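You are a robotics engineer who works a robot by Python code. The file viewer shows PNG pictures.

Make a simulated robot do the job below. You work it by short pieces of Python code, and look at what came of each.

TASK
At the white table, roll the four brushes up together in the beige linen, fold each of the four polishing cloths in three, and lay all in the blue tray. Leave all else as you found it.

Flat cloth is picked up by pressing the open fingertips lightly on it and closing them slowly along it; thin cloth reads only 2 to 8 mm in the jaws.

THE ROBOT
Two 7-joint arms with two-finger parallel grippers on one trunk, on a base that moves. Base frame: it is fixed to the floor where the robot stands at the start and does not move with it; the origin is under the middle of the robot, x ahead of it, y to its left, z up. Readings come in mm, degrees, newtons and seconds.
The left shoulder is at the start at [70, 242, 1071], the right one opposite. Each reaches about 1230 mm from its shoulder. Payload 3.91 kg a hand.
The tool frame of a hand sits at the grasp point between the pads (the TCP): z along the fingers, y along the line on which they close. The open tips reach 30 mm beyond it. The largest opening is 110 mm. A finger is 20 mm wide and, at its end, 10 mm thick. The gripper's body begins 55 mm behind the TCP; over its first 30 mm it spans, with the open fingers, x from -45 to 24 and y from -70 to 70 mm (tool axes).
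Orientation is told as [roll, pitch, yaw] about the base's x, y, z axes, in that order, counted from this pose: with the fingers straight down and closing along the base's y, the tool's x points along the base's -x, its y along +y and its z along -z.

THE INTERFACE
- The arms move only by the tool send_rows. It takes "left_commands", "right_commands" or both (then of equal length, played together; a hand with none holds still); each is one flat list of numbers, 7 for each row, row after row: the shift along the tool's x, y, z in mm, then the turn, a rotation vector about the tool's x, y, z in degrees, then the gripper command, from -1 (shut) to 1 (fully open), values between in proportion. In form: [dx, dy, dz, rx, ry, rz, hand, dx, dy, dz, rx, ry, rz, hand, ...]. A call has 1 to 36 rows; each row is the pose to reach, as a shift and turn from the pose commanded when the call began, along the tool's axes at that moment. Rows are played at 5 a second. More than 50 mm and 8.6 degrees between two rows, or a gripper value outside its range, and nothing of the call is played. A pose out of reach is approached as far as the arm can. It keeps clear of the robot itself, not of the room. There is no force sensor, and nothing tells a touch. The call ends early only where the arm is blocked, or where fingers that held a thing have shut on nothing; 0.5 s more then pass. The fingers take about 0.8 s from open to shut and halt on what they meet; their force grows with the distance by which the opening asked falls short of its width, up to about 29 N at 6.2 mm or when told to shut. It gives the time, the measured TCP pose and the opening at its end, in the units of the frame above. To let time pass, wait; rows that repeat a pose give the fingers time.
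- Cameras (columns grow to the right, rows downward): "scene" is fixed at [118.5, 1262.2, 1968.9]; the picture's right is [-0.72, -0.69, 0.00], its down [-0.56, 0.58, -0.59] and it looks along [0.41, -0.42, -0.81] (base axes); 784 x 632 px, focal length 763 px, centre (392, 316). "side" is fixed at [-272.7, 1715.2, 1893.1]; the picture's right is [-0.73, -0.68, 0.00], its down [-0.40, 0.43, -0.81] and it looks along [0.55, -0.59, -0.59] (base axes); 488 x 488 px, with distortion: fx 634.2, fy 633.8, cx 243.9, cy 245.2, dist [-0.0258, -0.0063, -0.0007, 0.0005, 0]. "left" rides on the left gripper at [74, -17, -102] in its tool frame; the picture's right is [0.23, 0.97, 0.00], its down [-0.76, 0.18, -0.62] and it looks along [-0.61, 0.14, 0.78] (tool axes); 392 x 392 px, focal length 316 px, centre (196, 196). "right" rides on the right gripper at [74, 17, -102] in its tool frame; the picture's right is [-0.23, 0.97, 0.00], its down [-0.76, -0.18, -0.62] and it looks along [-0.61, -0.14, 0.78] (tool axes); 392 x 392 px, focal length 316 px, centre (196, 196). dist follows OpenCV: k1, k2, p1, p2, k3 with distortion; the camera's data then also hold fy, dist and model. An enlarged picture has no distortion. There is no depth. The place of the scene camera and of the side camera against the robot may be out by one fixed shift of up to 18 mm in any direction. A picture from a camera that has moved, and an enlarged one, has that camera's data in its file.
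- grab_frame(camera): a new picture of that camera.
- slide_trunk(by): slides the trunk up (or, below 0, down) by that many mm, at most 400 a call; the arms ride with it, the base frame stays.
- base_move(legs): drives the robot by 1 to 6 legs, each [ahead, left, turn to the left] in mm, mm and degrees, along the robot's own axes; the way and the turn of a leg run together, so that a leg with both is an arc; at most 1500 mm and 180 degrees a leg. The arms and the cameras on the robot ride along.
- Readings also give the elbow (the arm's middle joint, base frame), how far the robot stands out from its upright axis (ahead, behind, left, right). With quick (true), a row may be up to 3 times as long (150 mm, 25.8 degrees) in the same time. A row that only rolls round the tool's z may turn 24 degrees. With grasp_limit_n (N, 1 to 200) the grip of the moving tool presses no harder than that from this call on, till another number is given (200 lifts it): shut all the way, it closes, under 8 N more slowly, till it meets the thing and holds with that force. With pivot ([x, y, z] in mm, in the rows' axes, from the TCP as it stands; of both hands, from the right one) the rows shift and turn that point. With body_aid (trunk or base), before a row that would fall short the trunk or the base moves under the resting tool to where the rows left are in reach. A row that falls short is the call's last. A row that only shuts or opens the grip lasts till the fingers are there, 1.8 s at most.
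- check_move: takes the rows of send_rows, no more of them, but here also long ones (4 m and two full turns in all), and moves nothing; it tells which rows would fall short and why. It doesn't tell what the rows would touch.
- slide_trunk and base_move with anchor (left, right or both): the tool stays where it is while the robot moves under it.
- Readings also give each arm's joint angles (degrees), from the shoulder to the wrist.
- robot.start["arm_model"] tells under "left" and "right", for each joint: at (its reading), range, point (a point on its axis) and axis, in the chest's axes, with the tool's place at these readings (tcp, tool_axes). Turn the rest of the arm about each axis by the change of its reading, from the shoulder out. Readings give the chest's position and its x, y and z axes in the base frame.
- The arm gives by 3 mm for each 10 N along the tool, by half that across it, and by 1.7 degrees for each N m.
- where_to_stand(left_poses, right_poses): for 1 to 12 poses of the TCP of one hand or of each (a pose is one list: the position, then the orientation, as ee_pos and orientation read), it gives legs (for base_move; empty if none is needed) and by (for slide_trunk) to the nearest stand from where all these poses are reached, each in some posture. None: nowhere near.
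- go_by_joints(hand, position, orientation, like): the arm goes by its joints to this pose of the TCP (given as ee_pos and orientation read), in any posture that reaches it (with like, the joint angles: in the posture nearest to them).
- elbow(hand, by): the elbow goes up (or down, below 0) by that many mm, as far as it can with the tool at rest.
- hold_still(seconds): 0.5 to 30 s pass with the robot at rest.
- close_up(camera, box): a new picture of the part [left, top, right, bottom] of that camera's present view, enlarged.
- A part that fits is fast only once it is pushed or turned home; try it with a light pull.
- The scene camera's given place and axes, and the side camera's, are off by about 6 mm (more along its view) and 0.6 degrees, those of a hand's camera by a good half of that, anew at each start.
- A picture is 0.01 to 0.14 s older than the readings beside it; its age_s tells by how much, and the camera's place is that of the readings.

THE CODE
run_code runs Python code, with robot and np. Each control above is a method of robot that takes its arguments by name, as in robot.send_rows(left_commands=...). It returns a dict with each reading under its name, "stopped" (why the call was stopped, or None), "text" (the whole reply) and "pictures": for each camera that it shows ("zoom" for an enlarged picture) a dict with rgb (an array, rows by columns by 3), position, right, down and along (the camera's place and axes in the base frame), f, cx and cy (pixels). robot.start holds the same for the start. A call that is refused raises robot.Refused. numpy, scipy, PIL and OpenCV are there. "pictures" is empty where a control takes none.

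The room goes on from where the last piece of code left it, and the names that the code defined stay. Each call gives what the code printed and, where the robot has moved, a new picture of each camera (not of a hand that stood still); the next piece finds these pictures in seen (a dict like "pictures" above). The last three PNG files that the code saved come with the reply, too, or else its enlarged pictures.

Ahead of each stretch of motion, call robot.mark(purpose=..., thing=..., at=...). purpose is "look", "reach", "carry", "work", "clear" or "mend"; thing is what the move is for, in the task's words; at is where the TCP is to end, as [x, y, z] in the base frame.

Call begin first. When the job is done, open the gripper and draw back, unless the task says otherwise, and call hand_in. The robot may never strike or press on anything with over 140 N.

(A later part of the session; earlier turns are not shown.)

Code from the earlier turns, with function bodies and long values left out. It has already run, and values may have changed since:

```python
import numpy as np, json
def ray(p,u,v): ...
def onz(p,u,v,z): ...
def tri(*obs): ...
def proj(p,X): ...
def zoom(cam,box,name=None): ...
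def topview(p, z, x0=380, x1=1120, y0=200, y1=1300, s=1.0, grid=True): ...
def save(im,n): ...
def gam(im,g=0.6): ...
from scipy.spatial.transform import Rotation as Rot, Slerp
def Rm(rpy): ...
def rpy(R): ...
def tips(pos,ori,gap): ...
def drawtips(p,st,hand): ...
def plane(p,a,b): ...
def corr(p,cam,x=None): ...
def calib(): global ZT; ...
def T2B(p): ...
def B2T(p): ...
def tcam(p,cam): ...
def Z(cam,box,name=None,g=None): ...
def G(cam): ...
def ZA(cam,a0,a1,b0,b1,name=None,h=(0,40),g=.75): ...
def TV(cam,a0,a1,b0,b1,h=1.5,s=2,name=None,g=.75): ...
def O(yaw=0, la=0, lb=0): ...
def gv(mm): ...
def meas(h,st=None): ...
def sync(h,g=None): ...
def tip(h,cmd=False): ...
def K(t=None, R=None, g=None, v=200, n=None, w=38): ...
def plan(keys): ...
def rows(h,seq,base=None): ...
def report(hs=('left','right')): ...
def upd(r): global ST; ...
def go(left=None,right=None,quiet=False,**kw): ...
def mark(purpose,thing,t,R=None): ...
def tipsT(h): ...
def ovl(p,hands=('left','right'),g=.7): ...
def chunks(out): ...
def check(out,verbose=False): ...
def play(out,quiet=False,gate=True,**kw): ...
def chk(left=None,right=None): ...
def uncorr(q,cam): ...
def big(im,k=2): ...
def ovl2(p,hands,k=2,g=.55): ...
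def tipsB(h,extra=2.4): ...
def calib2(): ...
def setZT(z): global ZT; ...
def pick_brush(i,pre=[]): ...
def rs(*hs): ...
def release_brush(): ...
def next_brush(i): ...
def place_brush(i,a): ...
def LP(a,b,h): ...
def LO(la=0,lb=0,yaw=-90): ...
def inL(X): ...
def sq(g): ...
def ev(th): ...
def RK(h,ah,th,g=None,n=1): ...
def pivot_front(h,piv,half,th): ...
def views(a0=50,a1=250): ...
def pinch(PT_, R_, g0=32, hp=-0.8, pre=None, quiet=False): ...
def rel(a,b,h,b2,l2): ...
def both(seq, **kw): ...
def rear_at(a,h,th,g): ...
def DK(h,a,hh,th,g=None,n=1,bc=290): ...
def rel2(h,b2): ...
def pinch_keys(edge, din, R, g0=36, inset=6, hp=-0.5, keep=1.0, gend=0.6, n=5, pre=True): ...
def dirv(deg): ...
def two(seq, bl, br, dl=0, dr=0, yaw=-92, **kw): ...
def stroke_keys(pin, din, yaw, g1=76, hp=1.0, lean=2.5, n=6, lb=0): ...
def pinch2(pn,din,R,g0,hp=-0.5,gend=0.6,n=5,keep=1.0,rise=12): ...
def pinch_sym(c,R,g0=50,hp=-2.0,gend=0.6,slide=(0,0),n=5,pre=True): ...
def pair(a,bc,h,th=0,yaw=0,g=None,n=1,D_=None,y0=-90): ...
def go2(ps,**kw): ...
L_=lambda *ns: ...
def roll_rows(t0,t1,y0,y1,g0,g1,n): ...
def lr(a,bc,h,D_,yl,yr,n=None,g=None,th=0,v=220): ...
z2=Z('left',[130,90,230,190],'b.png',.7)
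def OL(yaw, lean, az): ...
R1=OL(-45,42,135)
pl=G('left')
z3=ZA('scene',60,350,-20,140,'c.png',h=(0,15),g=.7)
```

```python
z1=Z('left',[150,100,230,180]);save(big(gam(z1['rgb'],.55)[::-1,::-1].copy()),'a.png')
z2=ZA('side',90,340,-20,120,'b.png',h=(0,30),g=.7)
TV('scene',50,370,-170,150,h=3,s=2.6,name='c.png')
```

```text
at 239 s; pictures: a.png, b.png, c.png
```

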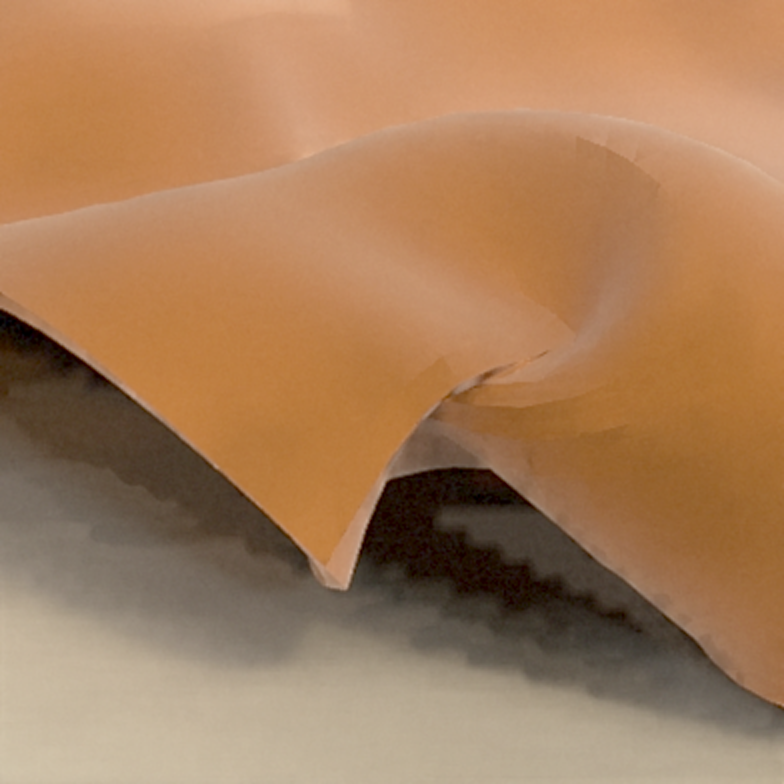

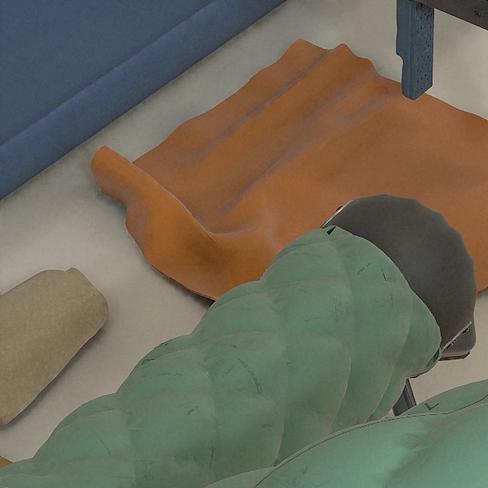

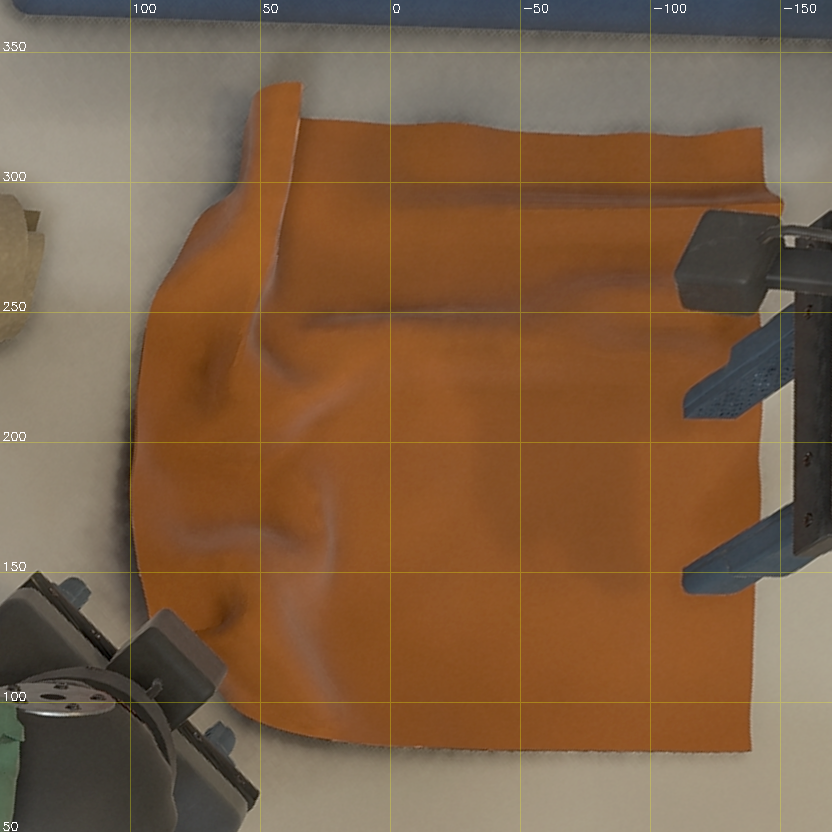

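```python
rs()
mark('work','orange polishing cloth',[110,90,-1])
RL=O(-45);RR=O(-90)
kr=[K([162,-92,24],RR,g=54)]+pinch_sym((162,-92),RR,g0=54,hp=-2.0,slide=(0,-6),n=5)
kl=[K([122,77,36],RL,g=22),K([122,77,16]),K([122,77,6],n=1),K([122,77,-0.8],n=1),K(n=1)]
for i in range(1,6): kl.append(K([122-2.0*i,77+2.0*i,-0.8],g=22+8.4*i,n=1))
kl+=[K([108,91,0],n=1),K([103,96,0.5],n=2),K([100,100,25],n=2)]
go(left=kl,right=kr)
pl=G('left');save(big(gam(pl['rgb'],.6)),'a.png')
z3=ZA('scene',60,350,-150,140,'c.png',h=(0,15),g=.7)
```

```text
t 243.8
left tip [100.   99.6  24.8] err [-0.3 -0.4 -0.2] 0.5 gap 63.8 J [90, 42, -114, 124, 75, -70, 40] elb [  6. 560. 428.]
right tip [162.3 -98.1   1.1] err [ 0.4 -0.2  1.7] 0.3 gap 7.6 J [93, 34, -119, 114, -100, 64, -8] elb [  52. -537.  450.]
at 244 s; pictures: scene, right, left, side, a.png, c.png
```

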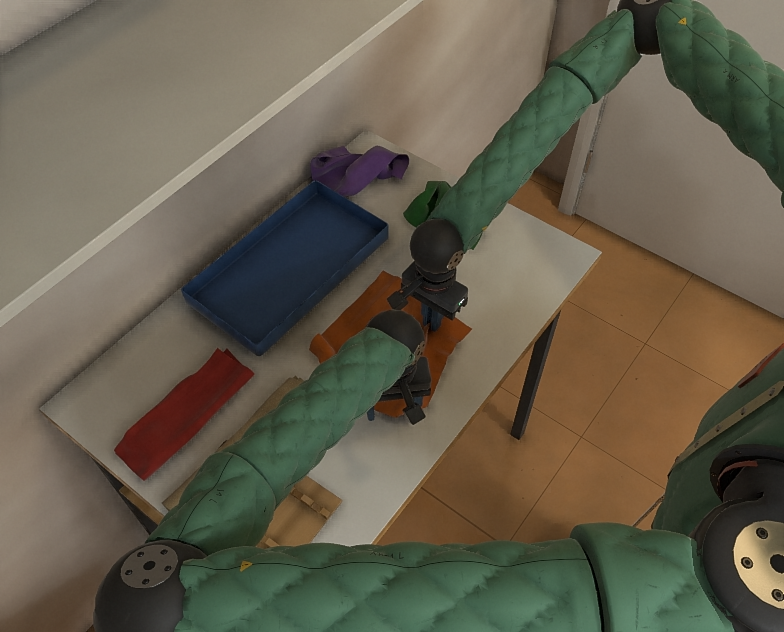

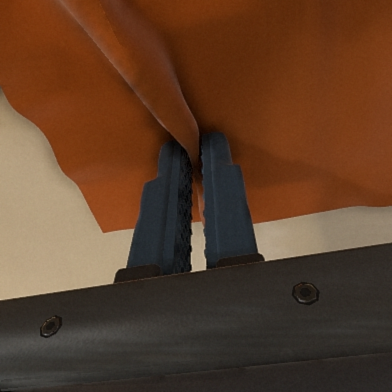

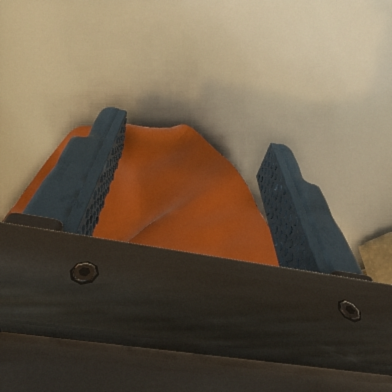

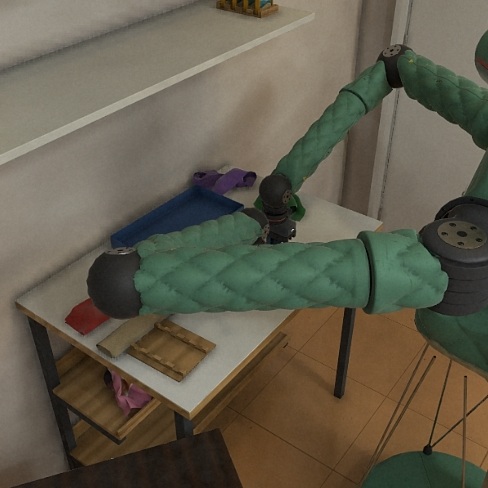

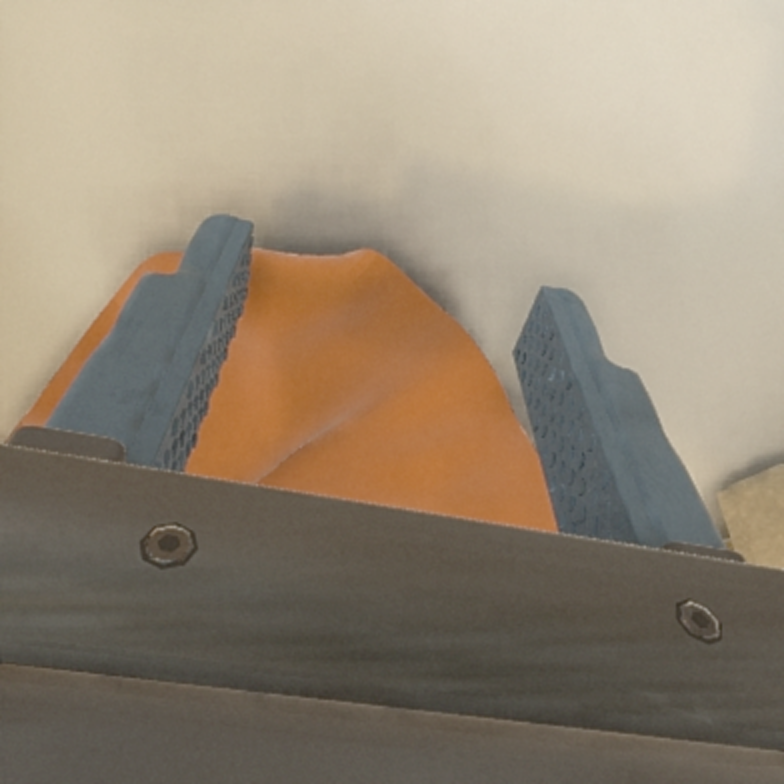

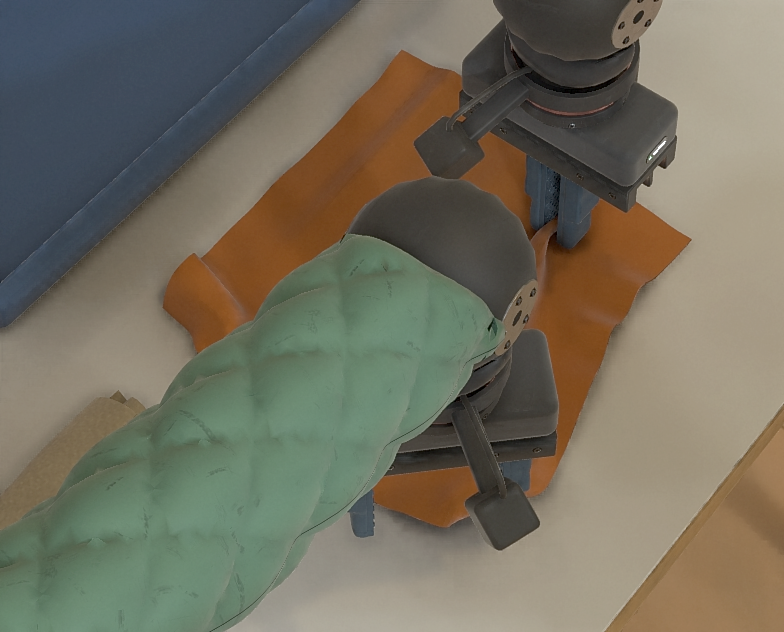

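```python
for uv in [(375,250),(145,258),(20,425),(465,325),(530,430),(556,528),(260,482)]:
    print('L',uv,[onz(pl,uv[0]/2,uv[1]/2,h).round(0) for h in (2,8)])
for uv in [(448,527),(380,503),(548,487),(612,325),(645,282),(690,240),(402,51),(193,254),(163,300),(197,352),(205,258)]:
    print(uv,[onz(z3,*uv,h).round(0) for h in (2,10)])
z1=Z('left',[50,90,250,240],'a.png',.6)
TV('scene',50,370,-170,150,h=3,s=2.6,name='c.png')
pr=G('right');save(big(gam(pr['rgb'],.6)),'b.png')
```

```text
L (375, 250) [array([98., 96.,  2.]), array([96., 97.,  8.])]
L (145, 258) [array([68., 43.,  2.]), array([67., 47.,  8.])]
L (20, 425) [array([ 90., -35.,   2.]), array([ 88., -28.,   8.])]
L (465, 325) [array([131., 105.,   2.]), array([128., 106.,   8.])]
L (530, 430) [array([179., 104.,   2.]), array([173., 105.,   8.])]
L (556, 528) [array([230.,  92.,   2.]), array([222.,  94.,   8.])]
L (260, 482) [array([152.,  14.,   2.]), array([147.,  19.,   8.])]
(448, 527) [array([97., 92.,  2.]), array([95., 96., 10.])]
(380, 503) [array([134., 103.,   2.]), array([131., 106.,  10.])]
(548, 487) [array([70., 42.,  2.]), array([67., 45., 10.])]
(612, 325) [array([101., -62.,   2.]), array([ 98., -58.,  10.])]
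(645, 282) [array([103., -96.,   2.]), array([100., -92.,  10.])]
(690, 240) [array([  99., -135.,    2.]), array([  96., -130.,   10.])]
(402, 51) [array([ 312., -145.,    2.]), array([ 308., -140.,   10.])]
(193, 254) [array([315.,  42.,   2.]), array([311.,  45.,  10.])]
(163, 300) [array([308.,  75.,   2.]), array([304.,  79.,  10.])]
(197, 352) [array([271.,  90.,   2.]), array([267.,  93.,  10.])]
(205, 258) [array([308.,  40.,   2.]), array([304.,  43.,  10.])]
at 244 s; pictures: a.png, c.png, b.png
```

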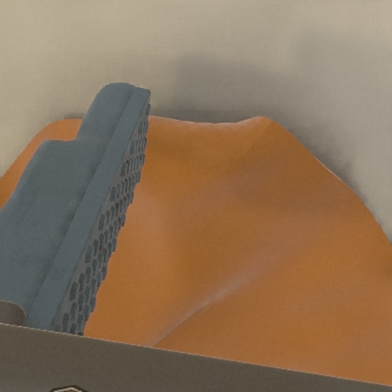

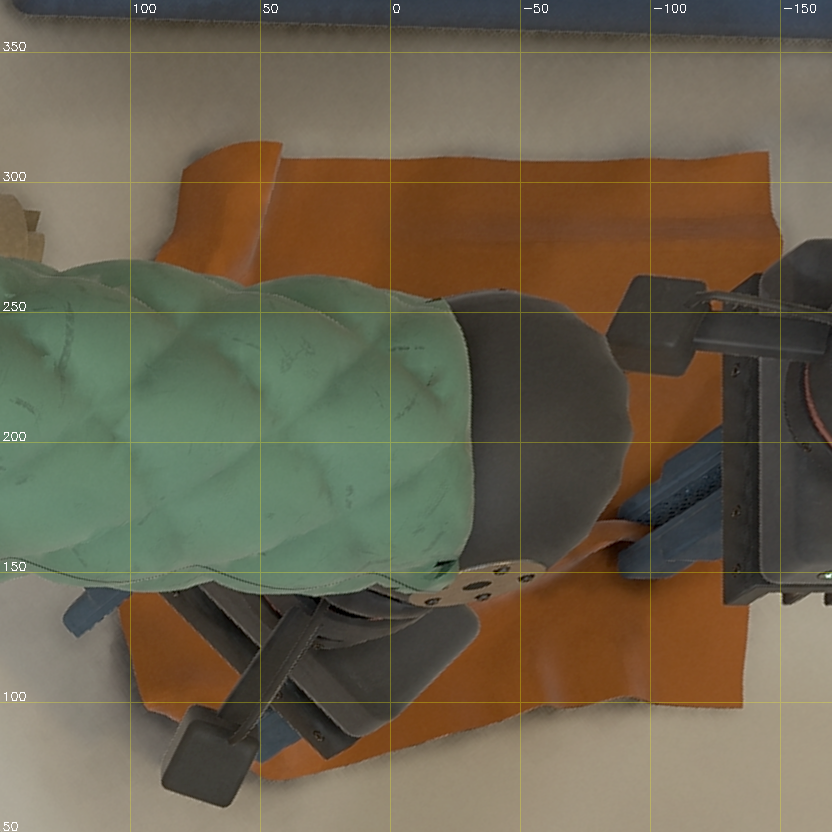

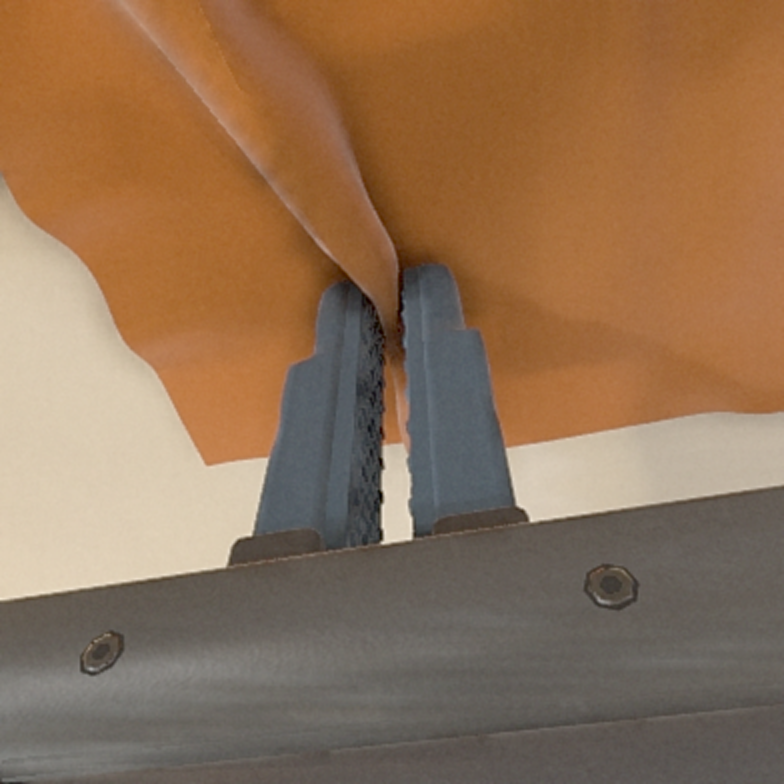

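```python
mark('reach','orange polishing cloth',[151,58,0],O(-90))
go(left=[K([140,60,26],O(-82),g=56)]+pinch_sym((151,53),O(-90),g0=56,hp=-2.0,slide=(0,6),n=5))
pl=G('left');save(big(gam(pl['rgb'],.6)),'a.png')
z3=ZA('scene',60,350,-150,140,'c.png',h=(0,15),g=.7)
```

```text
t 247.4
left tip [151.2  57.6   0.9] err [ 0.2 -1.3  1.5] 0.3 gap 3.1 J [91, 35, -116, 115, 78, -66, -8] elb [ 46. 504. 434.]
at 247 s; pictures: scene, left, side, a.png, c.png
```

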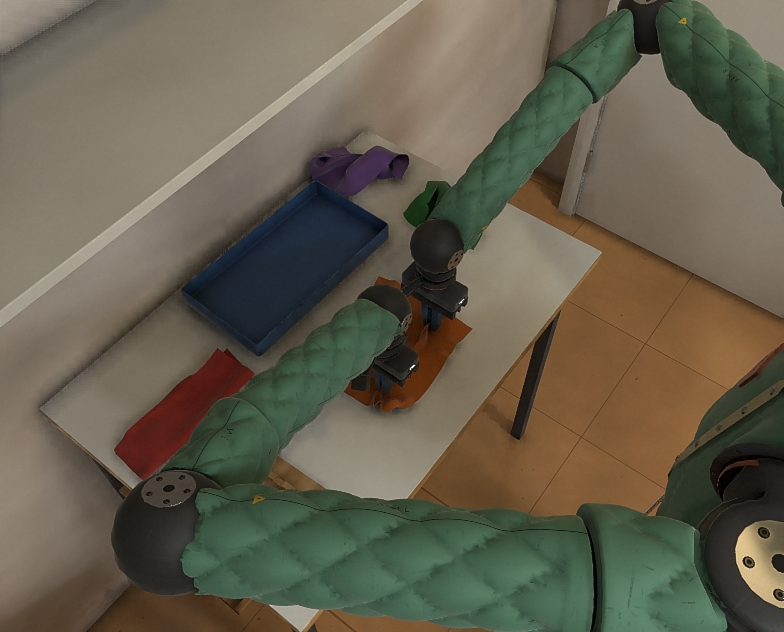

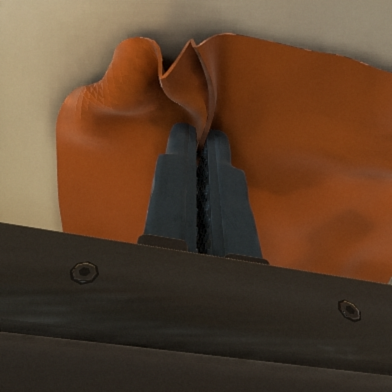

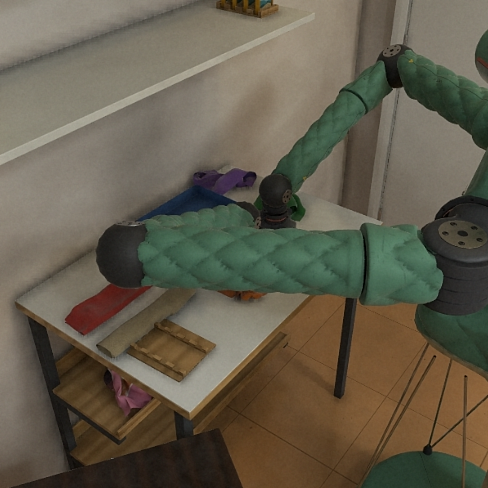

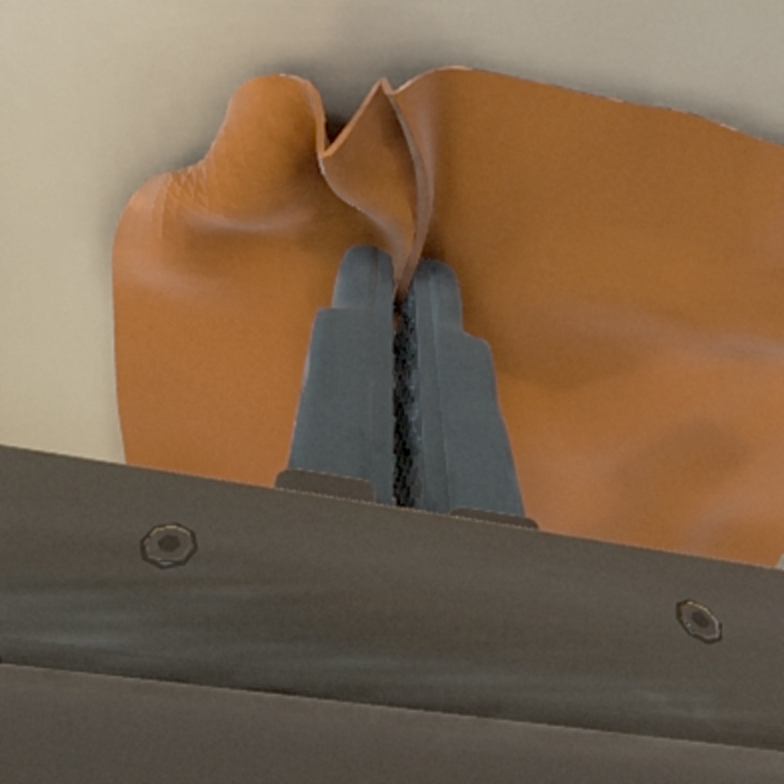

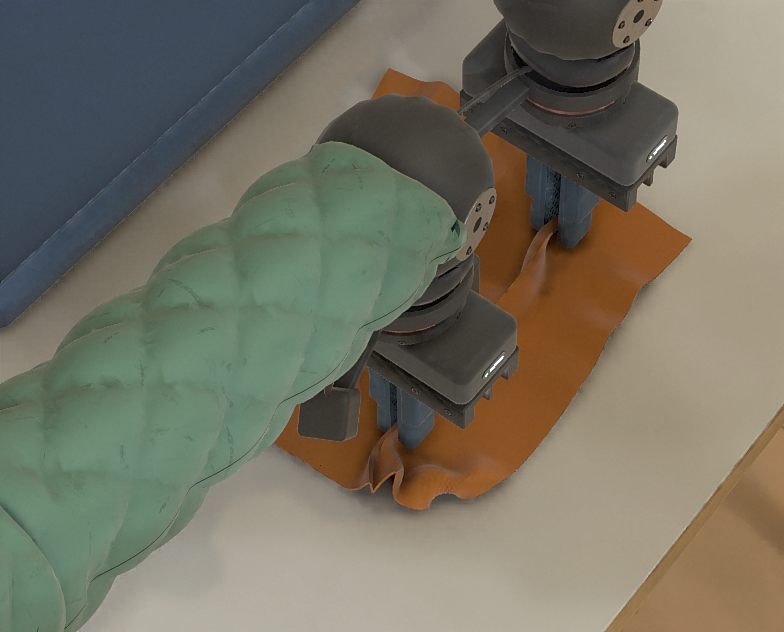

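```python
D=156
mark('work','orange polishing cloth',[238,58,190],O(-90))
bc=-20
go2([(K([152,59,12],n=2),K([162,-98,12],n=2)),pair(166,bc,45,n=2),pair(196,bc,105,n=2),pair(226,bc,162,n=2),pair(238,bc,188,n=1),pair(240,bc,194,n=1),pair(240,bc,194,n=2)])
z3=ZA('scene',180,300,-150,120,'c.png',h=(0,200),g=.7)
z2=ZA('side',180,300,-150,120,'b.png',h=(0,200),g=.7)
pl=G('left');save(big(gam(pl['rgb'],.6)),'a.png')
```

```text
t 249.9
left tip [239.7  56.5 193.8] err [-0.3 -1.4 -0.2] 0.3 gap 3.1 J [102, 35, -108, 109, 96, -77, -19] elb [ 36. 507. 530.]
right tip [241.1 -99.5 193.7] err [ 1.2 -1.6 -0.3] 0.3 gap 6.7 J [105, 35, -111, 109, -83, 74, -19] elb [  35. -545.  548.]
at 251 s; pictures: scene, right, left, side, c.png, b.png, a.png
```

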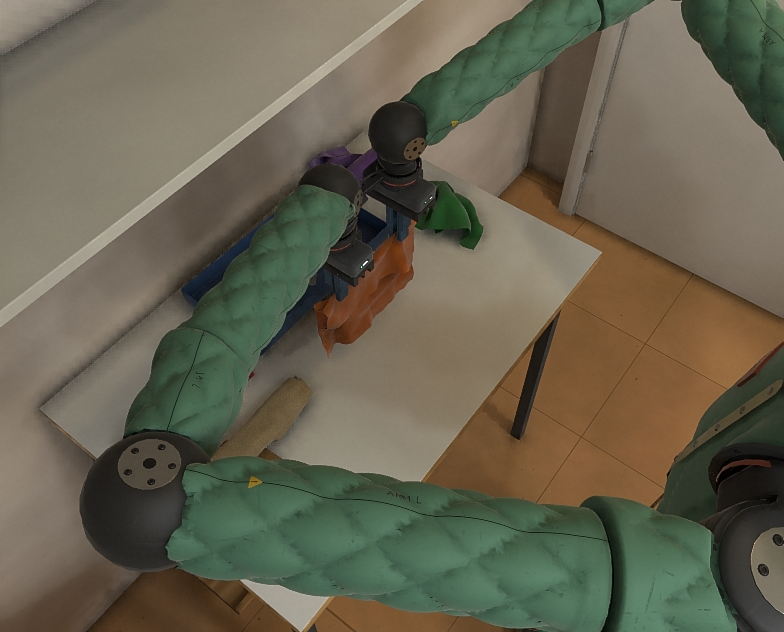

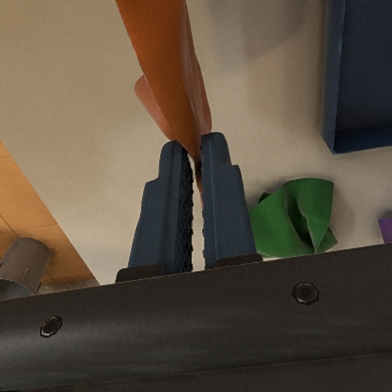

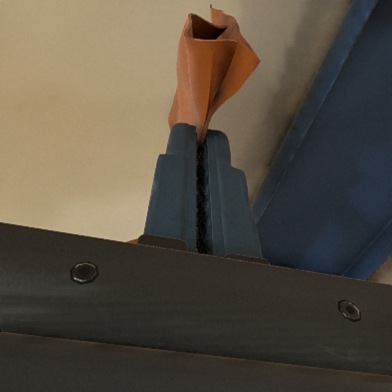

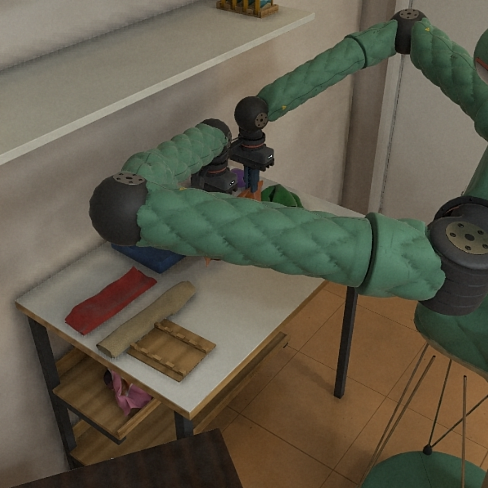

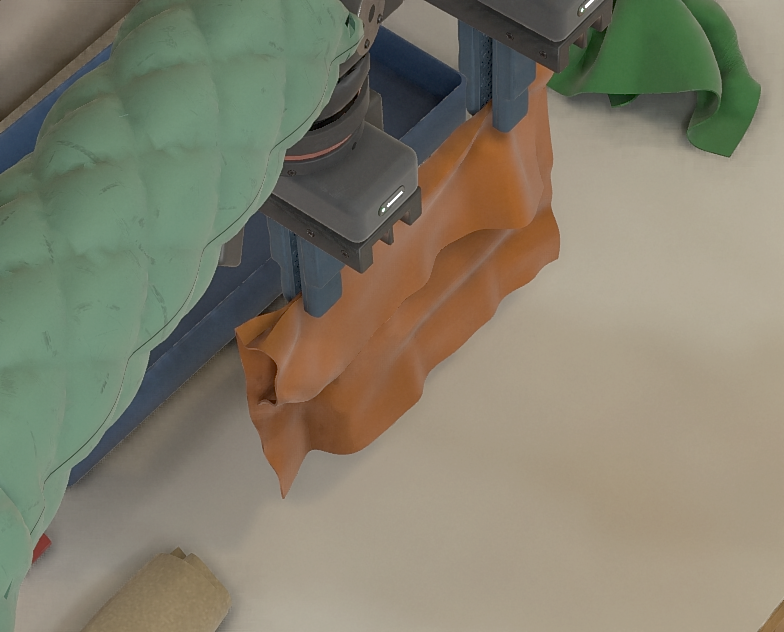

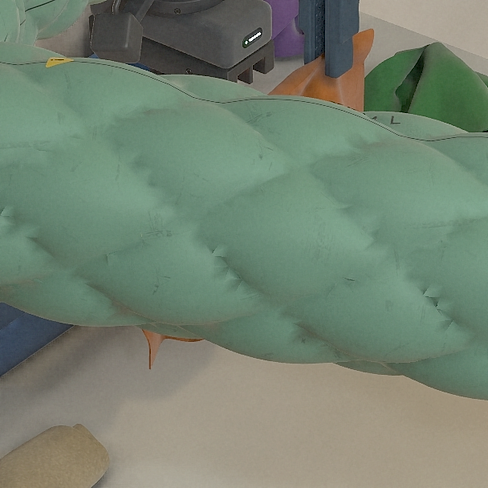

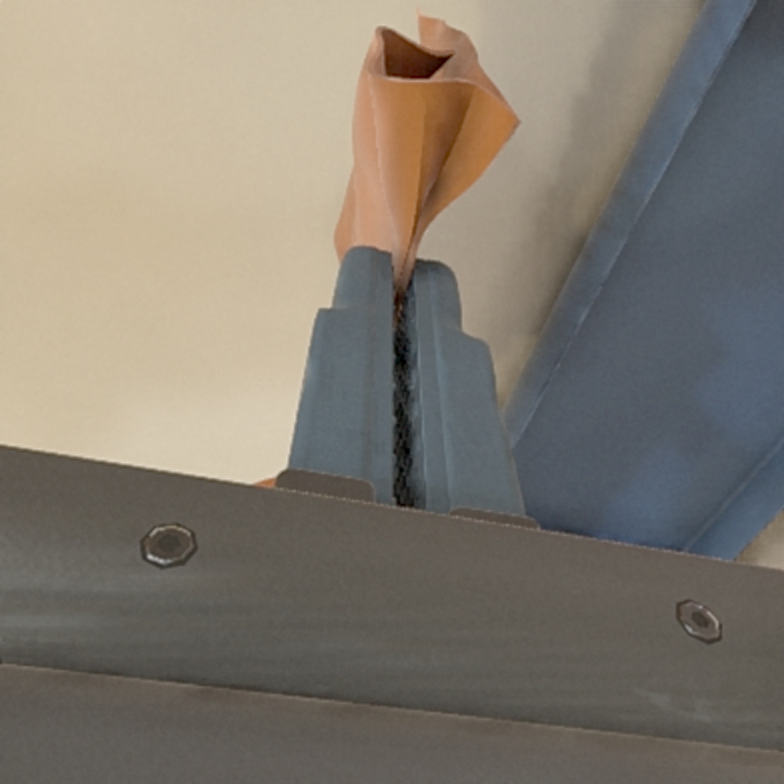

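```python
z4=ZA('scene',215,265,50,115,'a.png',h=(90,200),g=.65)
z1=Z('left',[150,0,280,130],'b.png',.6)
def ona(p,u,v,a):
    o,d=ray(p,u,v); return (o+d*(a-o[0])/d[0]).round(0)
for uv in [(283,497),(310,450),(355,453),(422,390),(495,315),(558,258)]: print('long',ona(z3,*uv,240))
for uv in [(290,402),(350,355),(430,275),(440,243),(520,227),(538,205)]: print('short',ona(z3,*uv,232))
print(tri((z3,283,497),(z2,150,369)))
pr=G('right');z5=Z('right',[90,0,260,170],'c.png',.6)
```

```text
long [240.  95.  53.]
long [240.  71.  70.]
long [240.  35.  24.]
long [240. -27.  16.]
long [240. -98.  14.]
long [ 240. -162.    4.]
short [232.  89. 144.]
short [232.  41. 133.]
short [232. -28. 131.]
short [232. -37. 150.]
short [ 232. -110.   91.]
short [ 232. -128.   95.]
(array([238.7,  98.4,  57.9]), [1.3, 1.3])
at 252 s; pictures: a.png, b.png, c.png
```

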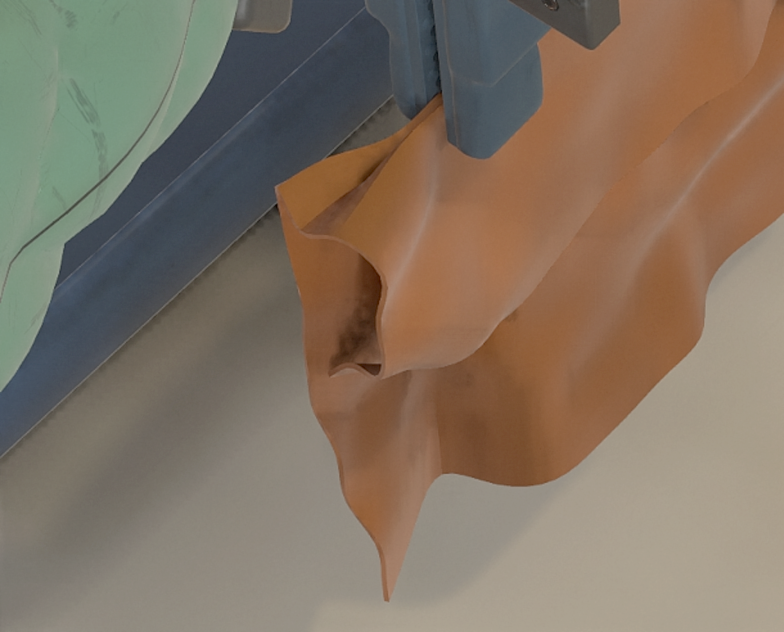

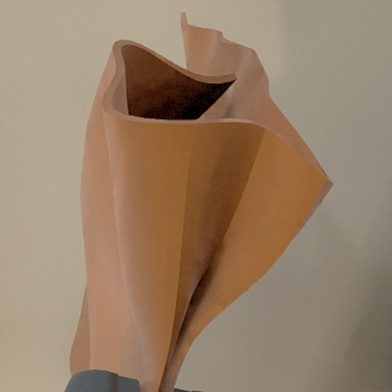

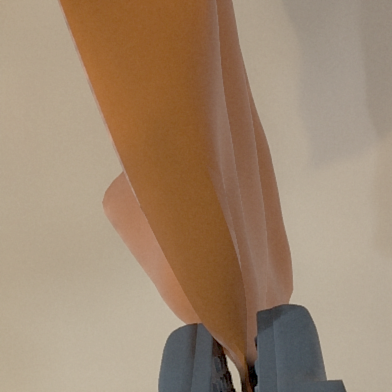

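```python
ae=240
mark('work','orange polishing cloth',[ae+88,58,77],O(-90))
go2([pair(ae+da,bc,h,th) for da,h,th in [(0,178,0),(1,164,0),(8,153,0),(23,141,0),(43,125,0),(66,102,0),(82,84,-4),(88,77,-8)]])
z3=ZA('scene',200,350,-160,130,'c.png',h=(0,80),g=.7)
pl=G('left');save(big(gam(pl['rgb'],.6)),'a.png');pr=G('right');save(big(gam(pr['rgb'],.6)),'b.png')
```

```text
t 254.6
left tip [327.6  56.8  76.9] err [-0.5 -1.2 -0.1] 0.3 gap 3.1 J [95, 31, -112, 99, 83, -67, -20] elb [ 62. 473. 472.]
right tip [328.8 -98.3  76.2] err [ 0.9 -0.5 -0.8] 0.4 gap 7.0 J [97, 31, -115, 99, -95, 65, -21] elb [  65. -509.  488.]
at 255 s; pictures: scene, right, left, side, c.png, a.png, b.png
```

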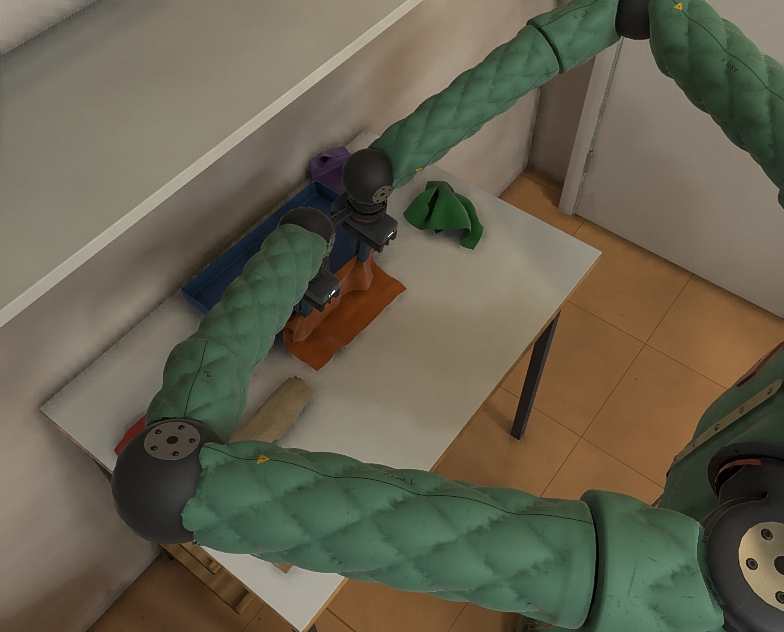

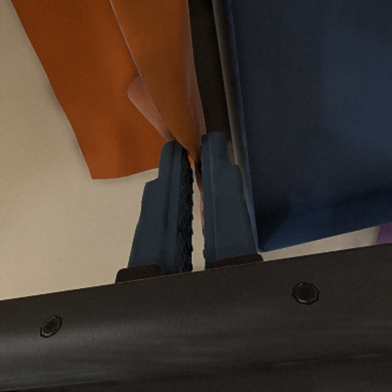

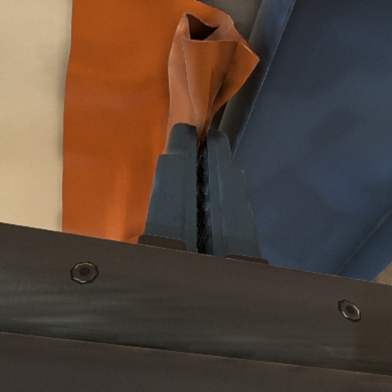

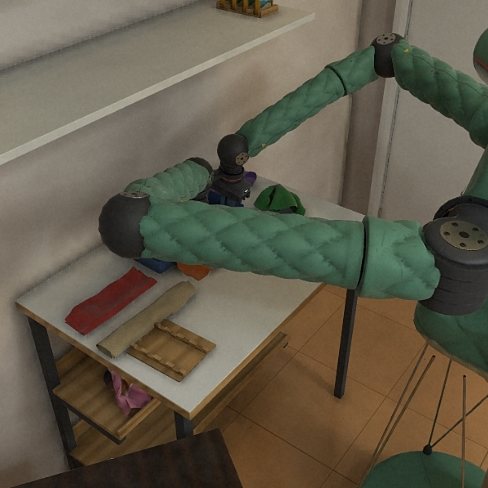

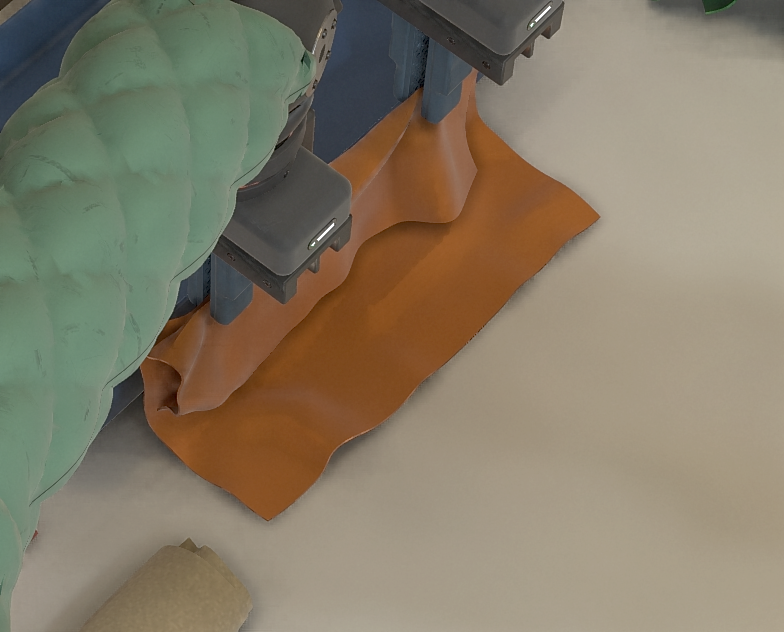

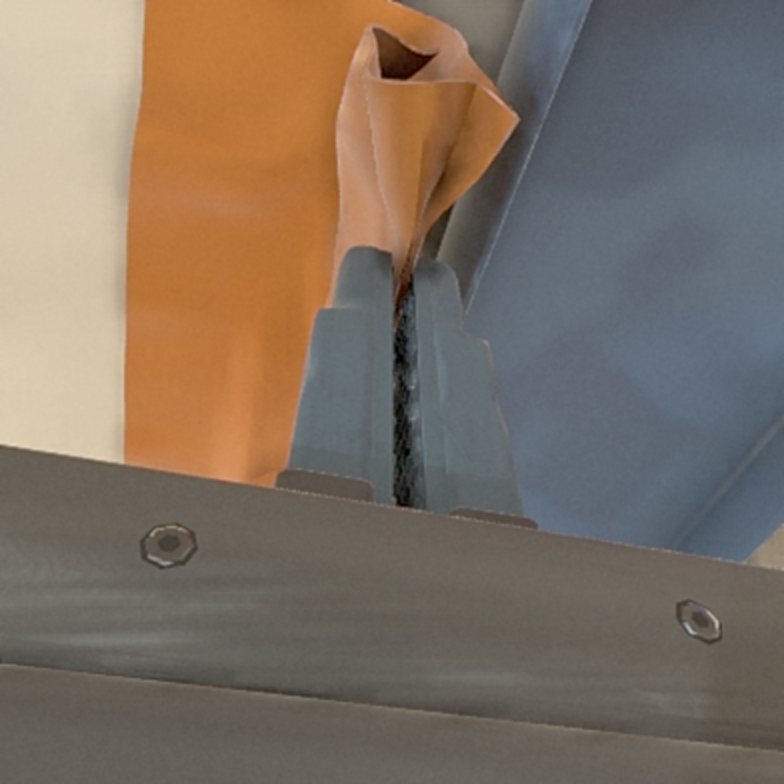

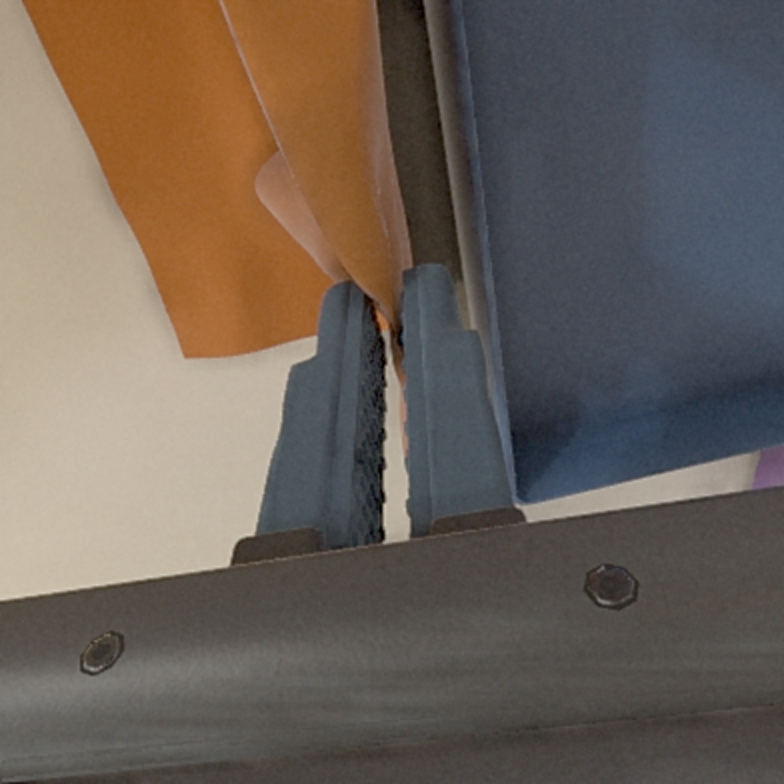

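```python
for uv in [(268,520),(320,478),(420,385),(500,310),(560,252),(600,217),(210,480),(150,428),(490,130),(540,170)]: print(uv,onz(z3,*uv,1.5).round(0))
for uv in [(185,413),(235,390),(330,292),(380,228),(450,222),(476,172)]: print('short',ona(z3,*uv,318),ona(z3,*uv,305))
print(tri((z3,450,222),(pr,128,92)))
```

```text
(268, 520) [266. 104.   2.]
(320, 478) [261.  71.   2.]
(420, 385) [257.  -1.   2.]
(500, 310) [254. -61.   2.]
(560, 252) [ 252. -108.    2.]
(600, 217) [ 249. -138.    2.]
(210, 480) [303. 104.   2.]
(150, 428) [346.  99.   2.]
(490, 130) [ 330. -150.    2.]
(540, 170) [ 292. -144.    2.]
short [318.  98.  40.] [305. 109.  64.]
short [318.  65.  20.] [305.  77.  45.]
short [318.  -7.  22.] [305.   6.  47.]
short [318. -46.  33.] [305. -32.  58.]
short [ 318. -100.  -17.] [305. -85.   8.]
short [ 318. -123.    2.] [ 305. -107.   27.]
(array([299.6, -78.6,  19.2]), [0.0, 0.0])
at 255 s; pictures: none, as the robot has not moved
```

```python
Ec=257
mark('work','orange polishing cloth',[Ec+16,58,12],O(-90,-33))
go2([pair(Ec+da,bc,h,th,yaw=y) for da,h,th,y in [(64,71,-14,-1),(50,62,-20,-2),(35,49,-26,-3),(22,34,-30,-3.5),(14,21,-33,-3.5),(11,12,-33,-3.5)]])
z3=ZA('scene',220,370,-160,130,'c.png',h=(0,40),g=.7)
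pl=G('left');save(big(gam(pl['rgb'],.6)),'a.png');pr=G('right');save(big(gam(pr['rgb'],.6)),'b.png')
```

```text
t 256.5
left tip [272.4  57.   12. ] err [-0.4 -0.8 -0.1] 0.2 gap 3.1 J [90, 34, -118, 114, 40, -62, 6] elb [ 46. 502. 428.]
right tip [263.3 -98.7  11.3] err [ 0.1 -1.  -0.7] 0.4 gap 7.0 J [92, 32, -122, 115, -139, 66, 15] elb [  59. -524.  445.]
at 257 s; pictures: scene, right, left, side, c.png, a.png, b.png
```

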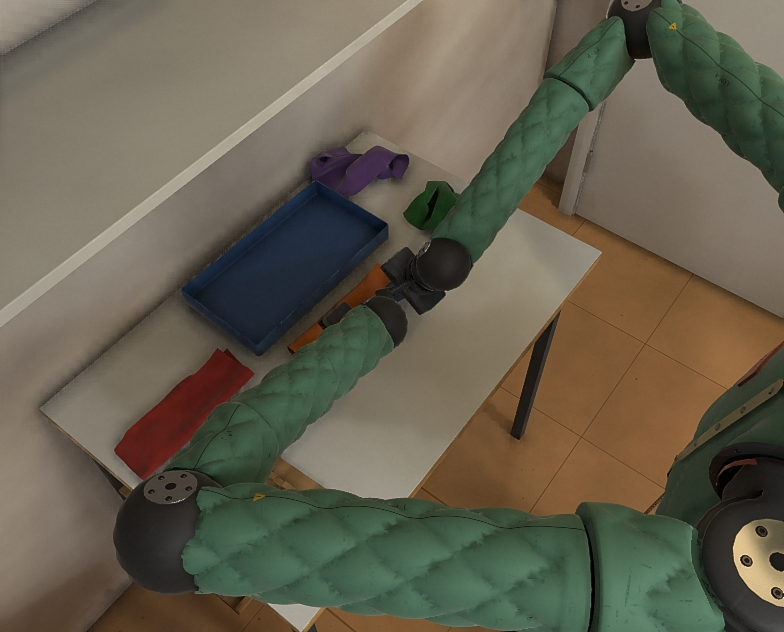

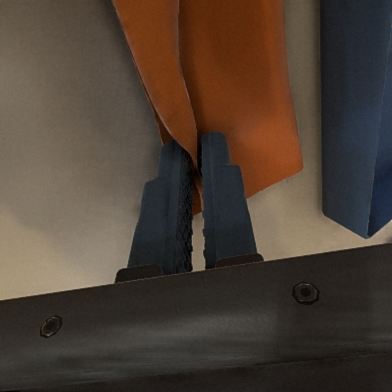

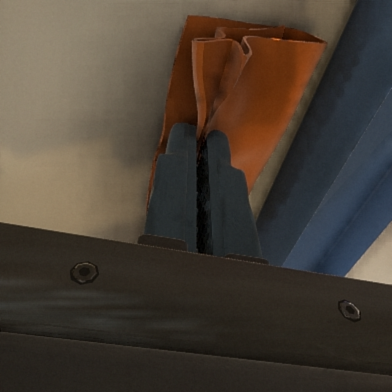

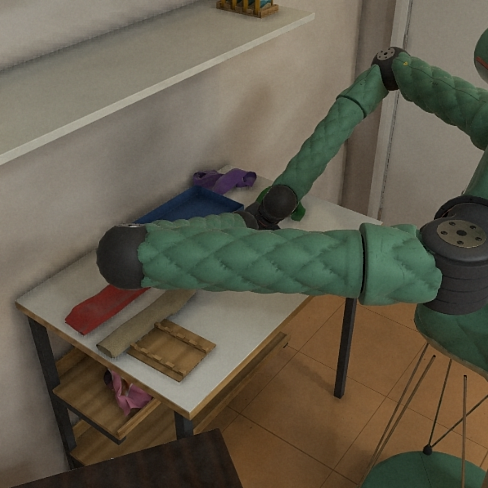

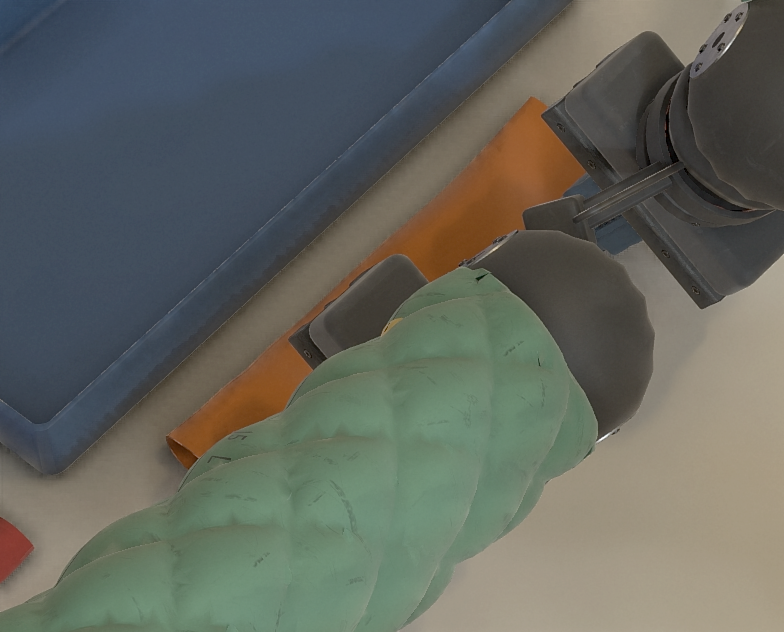

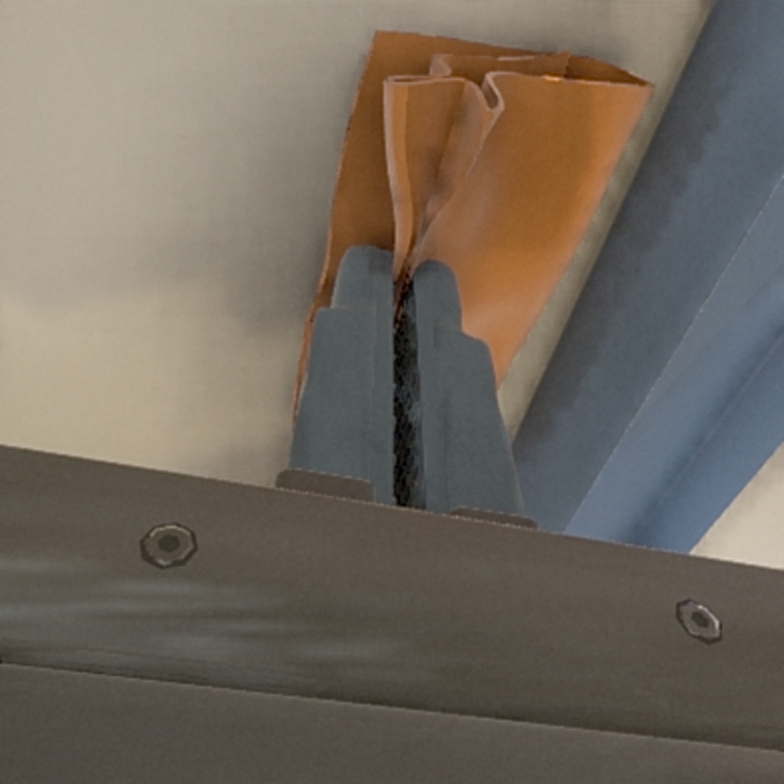

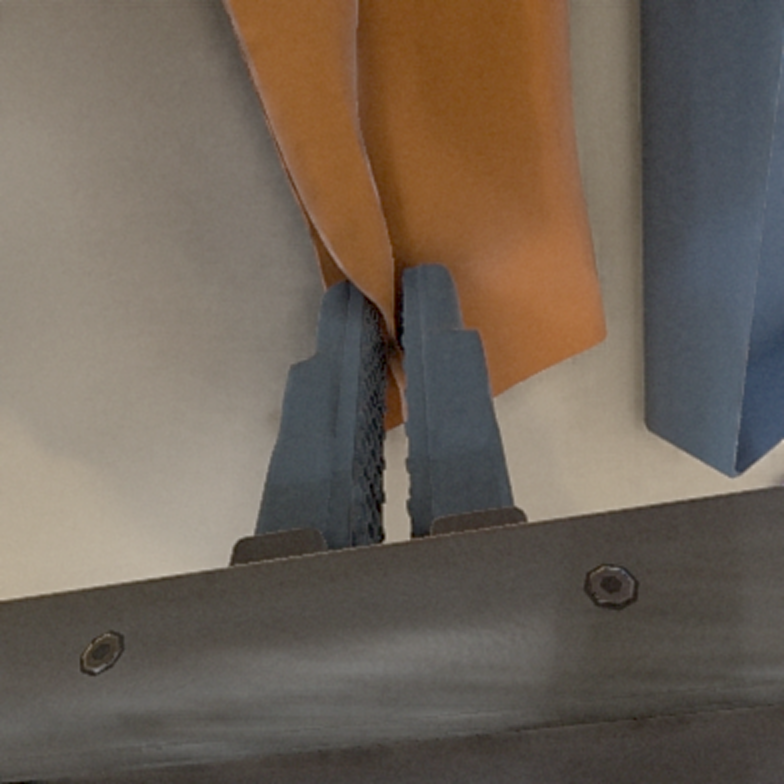

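```python
mark('clear','orange polishing cloth',[215,58,80],O(-90,-20))
go2([pair(Ec+da,bc,h,th,yaw=-3.5,g=g) for da,h,th,g in [(8,11,-33,8),(6,11,-33,14),(2,15,-33,17),(-8,28,-32,19),(-24,55,-26,22),(-42,85,-18,26)]])
z3=ZA('scene',180,400,-430,-250,'c.png',h=(0,80),g=.7)
pl=G('left');save(big(gam(pl['rgb'],.6)),'a.png');pr=G('right');save(big(gam(pr['rgb'],.6)),'b.png')
```

```text
t 258.3
left tip [220.   56.3  84.5] err [ 0.  -1.5 -0.6] 0.6 gap 26.0 J [98, 36, -116, 118, 64, -66, -4] elb [ 37. 513. 488.]
right tip [210.7 -98.   84.3] err [ 0.6 -0.2 -0.6] 0.3 gap 26.0 J [99, 35, -118, 119, -114, 66, 5] elb [  44. -544.  504.]
at 258 s; pictures: scene, right, left, side, c.png, a.png, b.png
```

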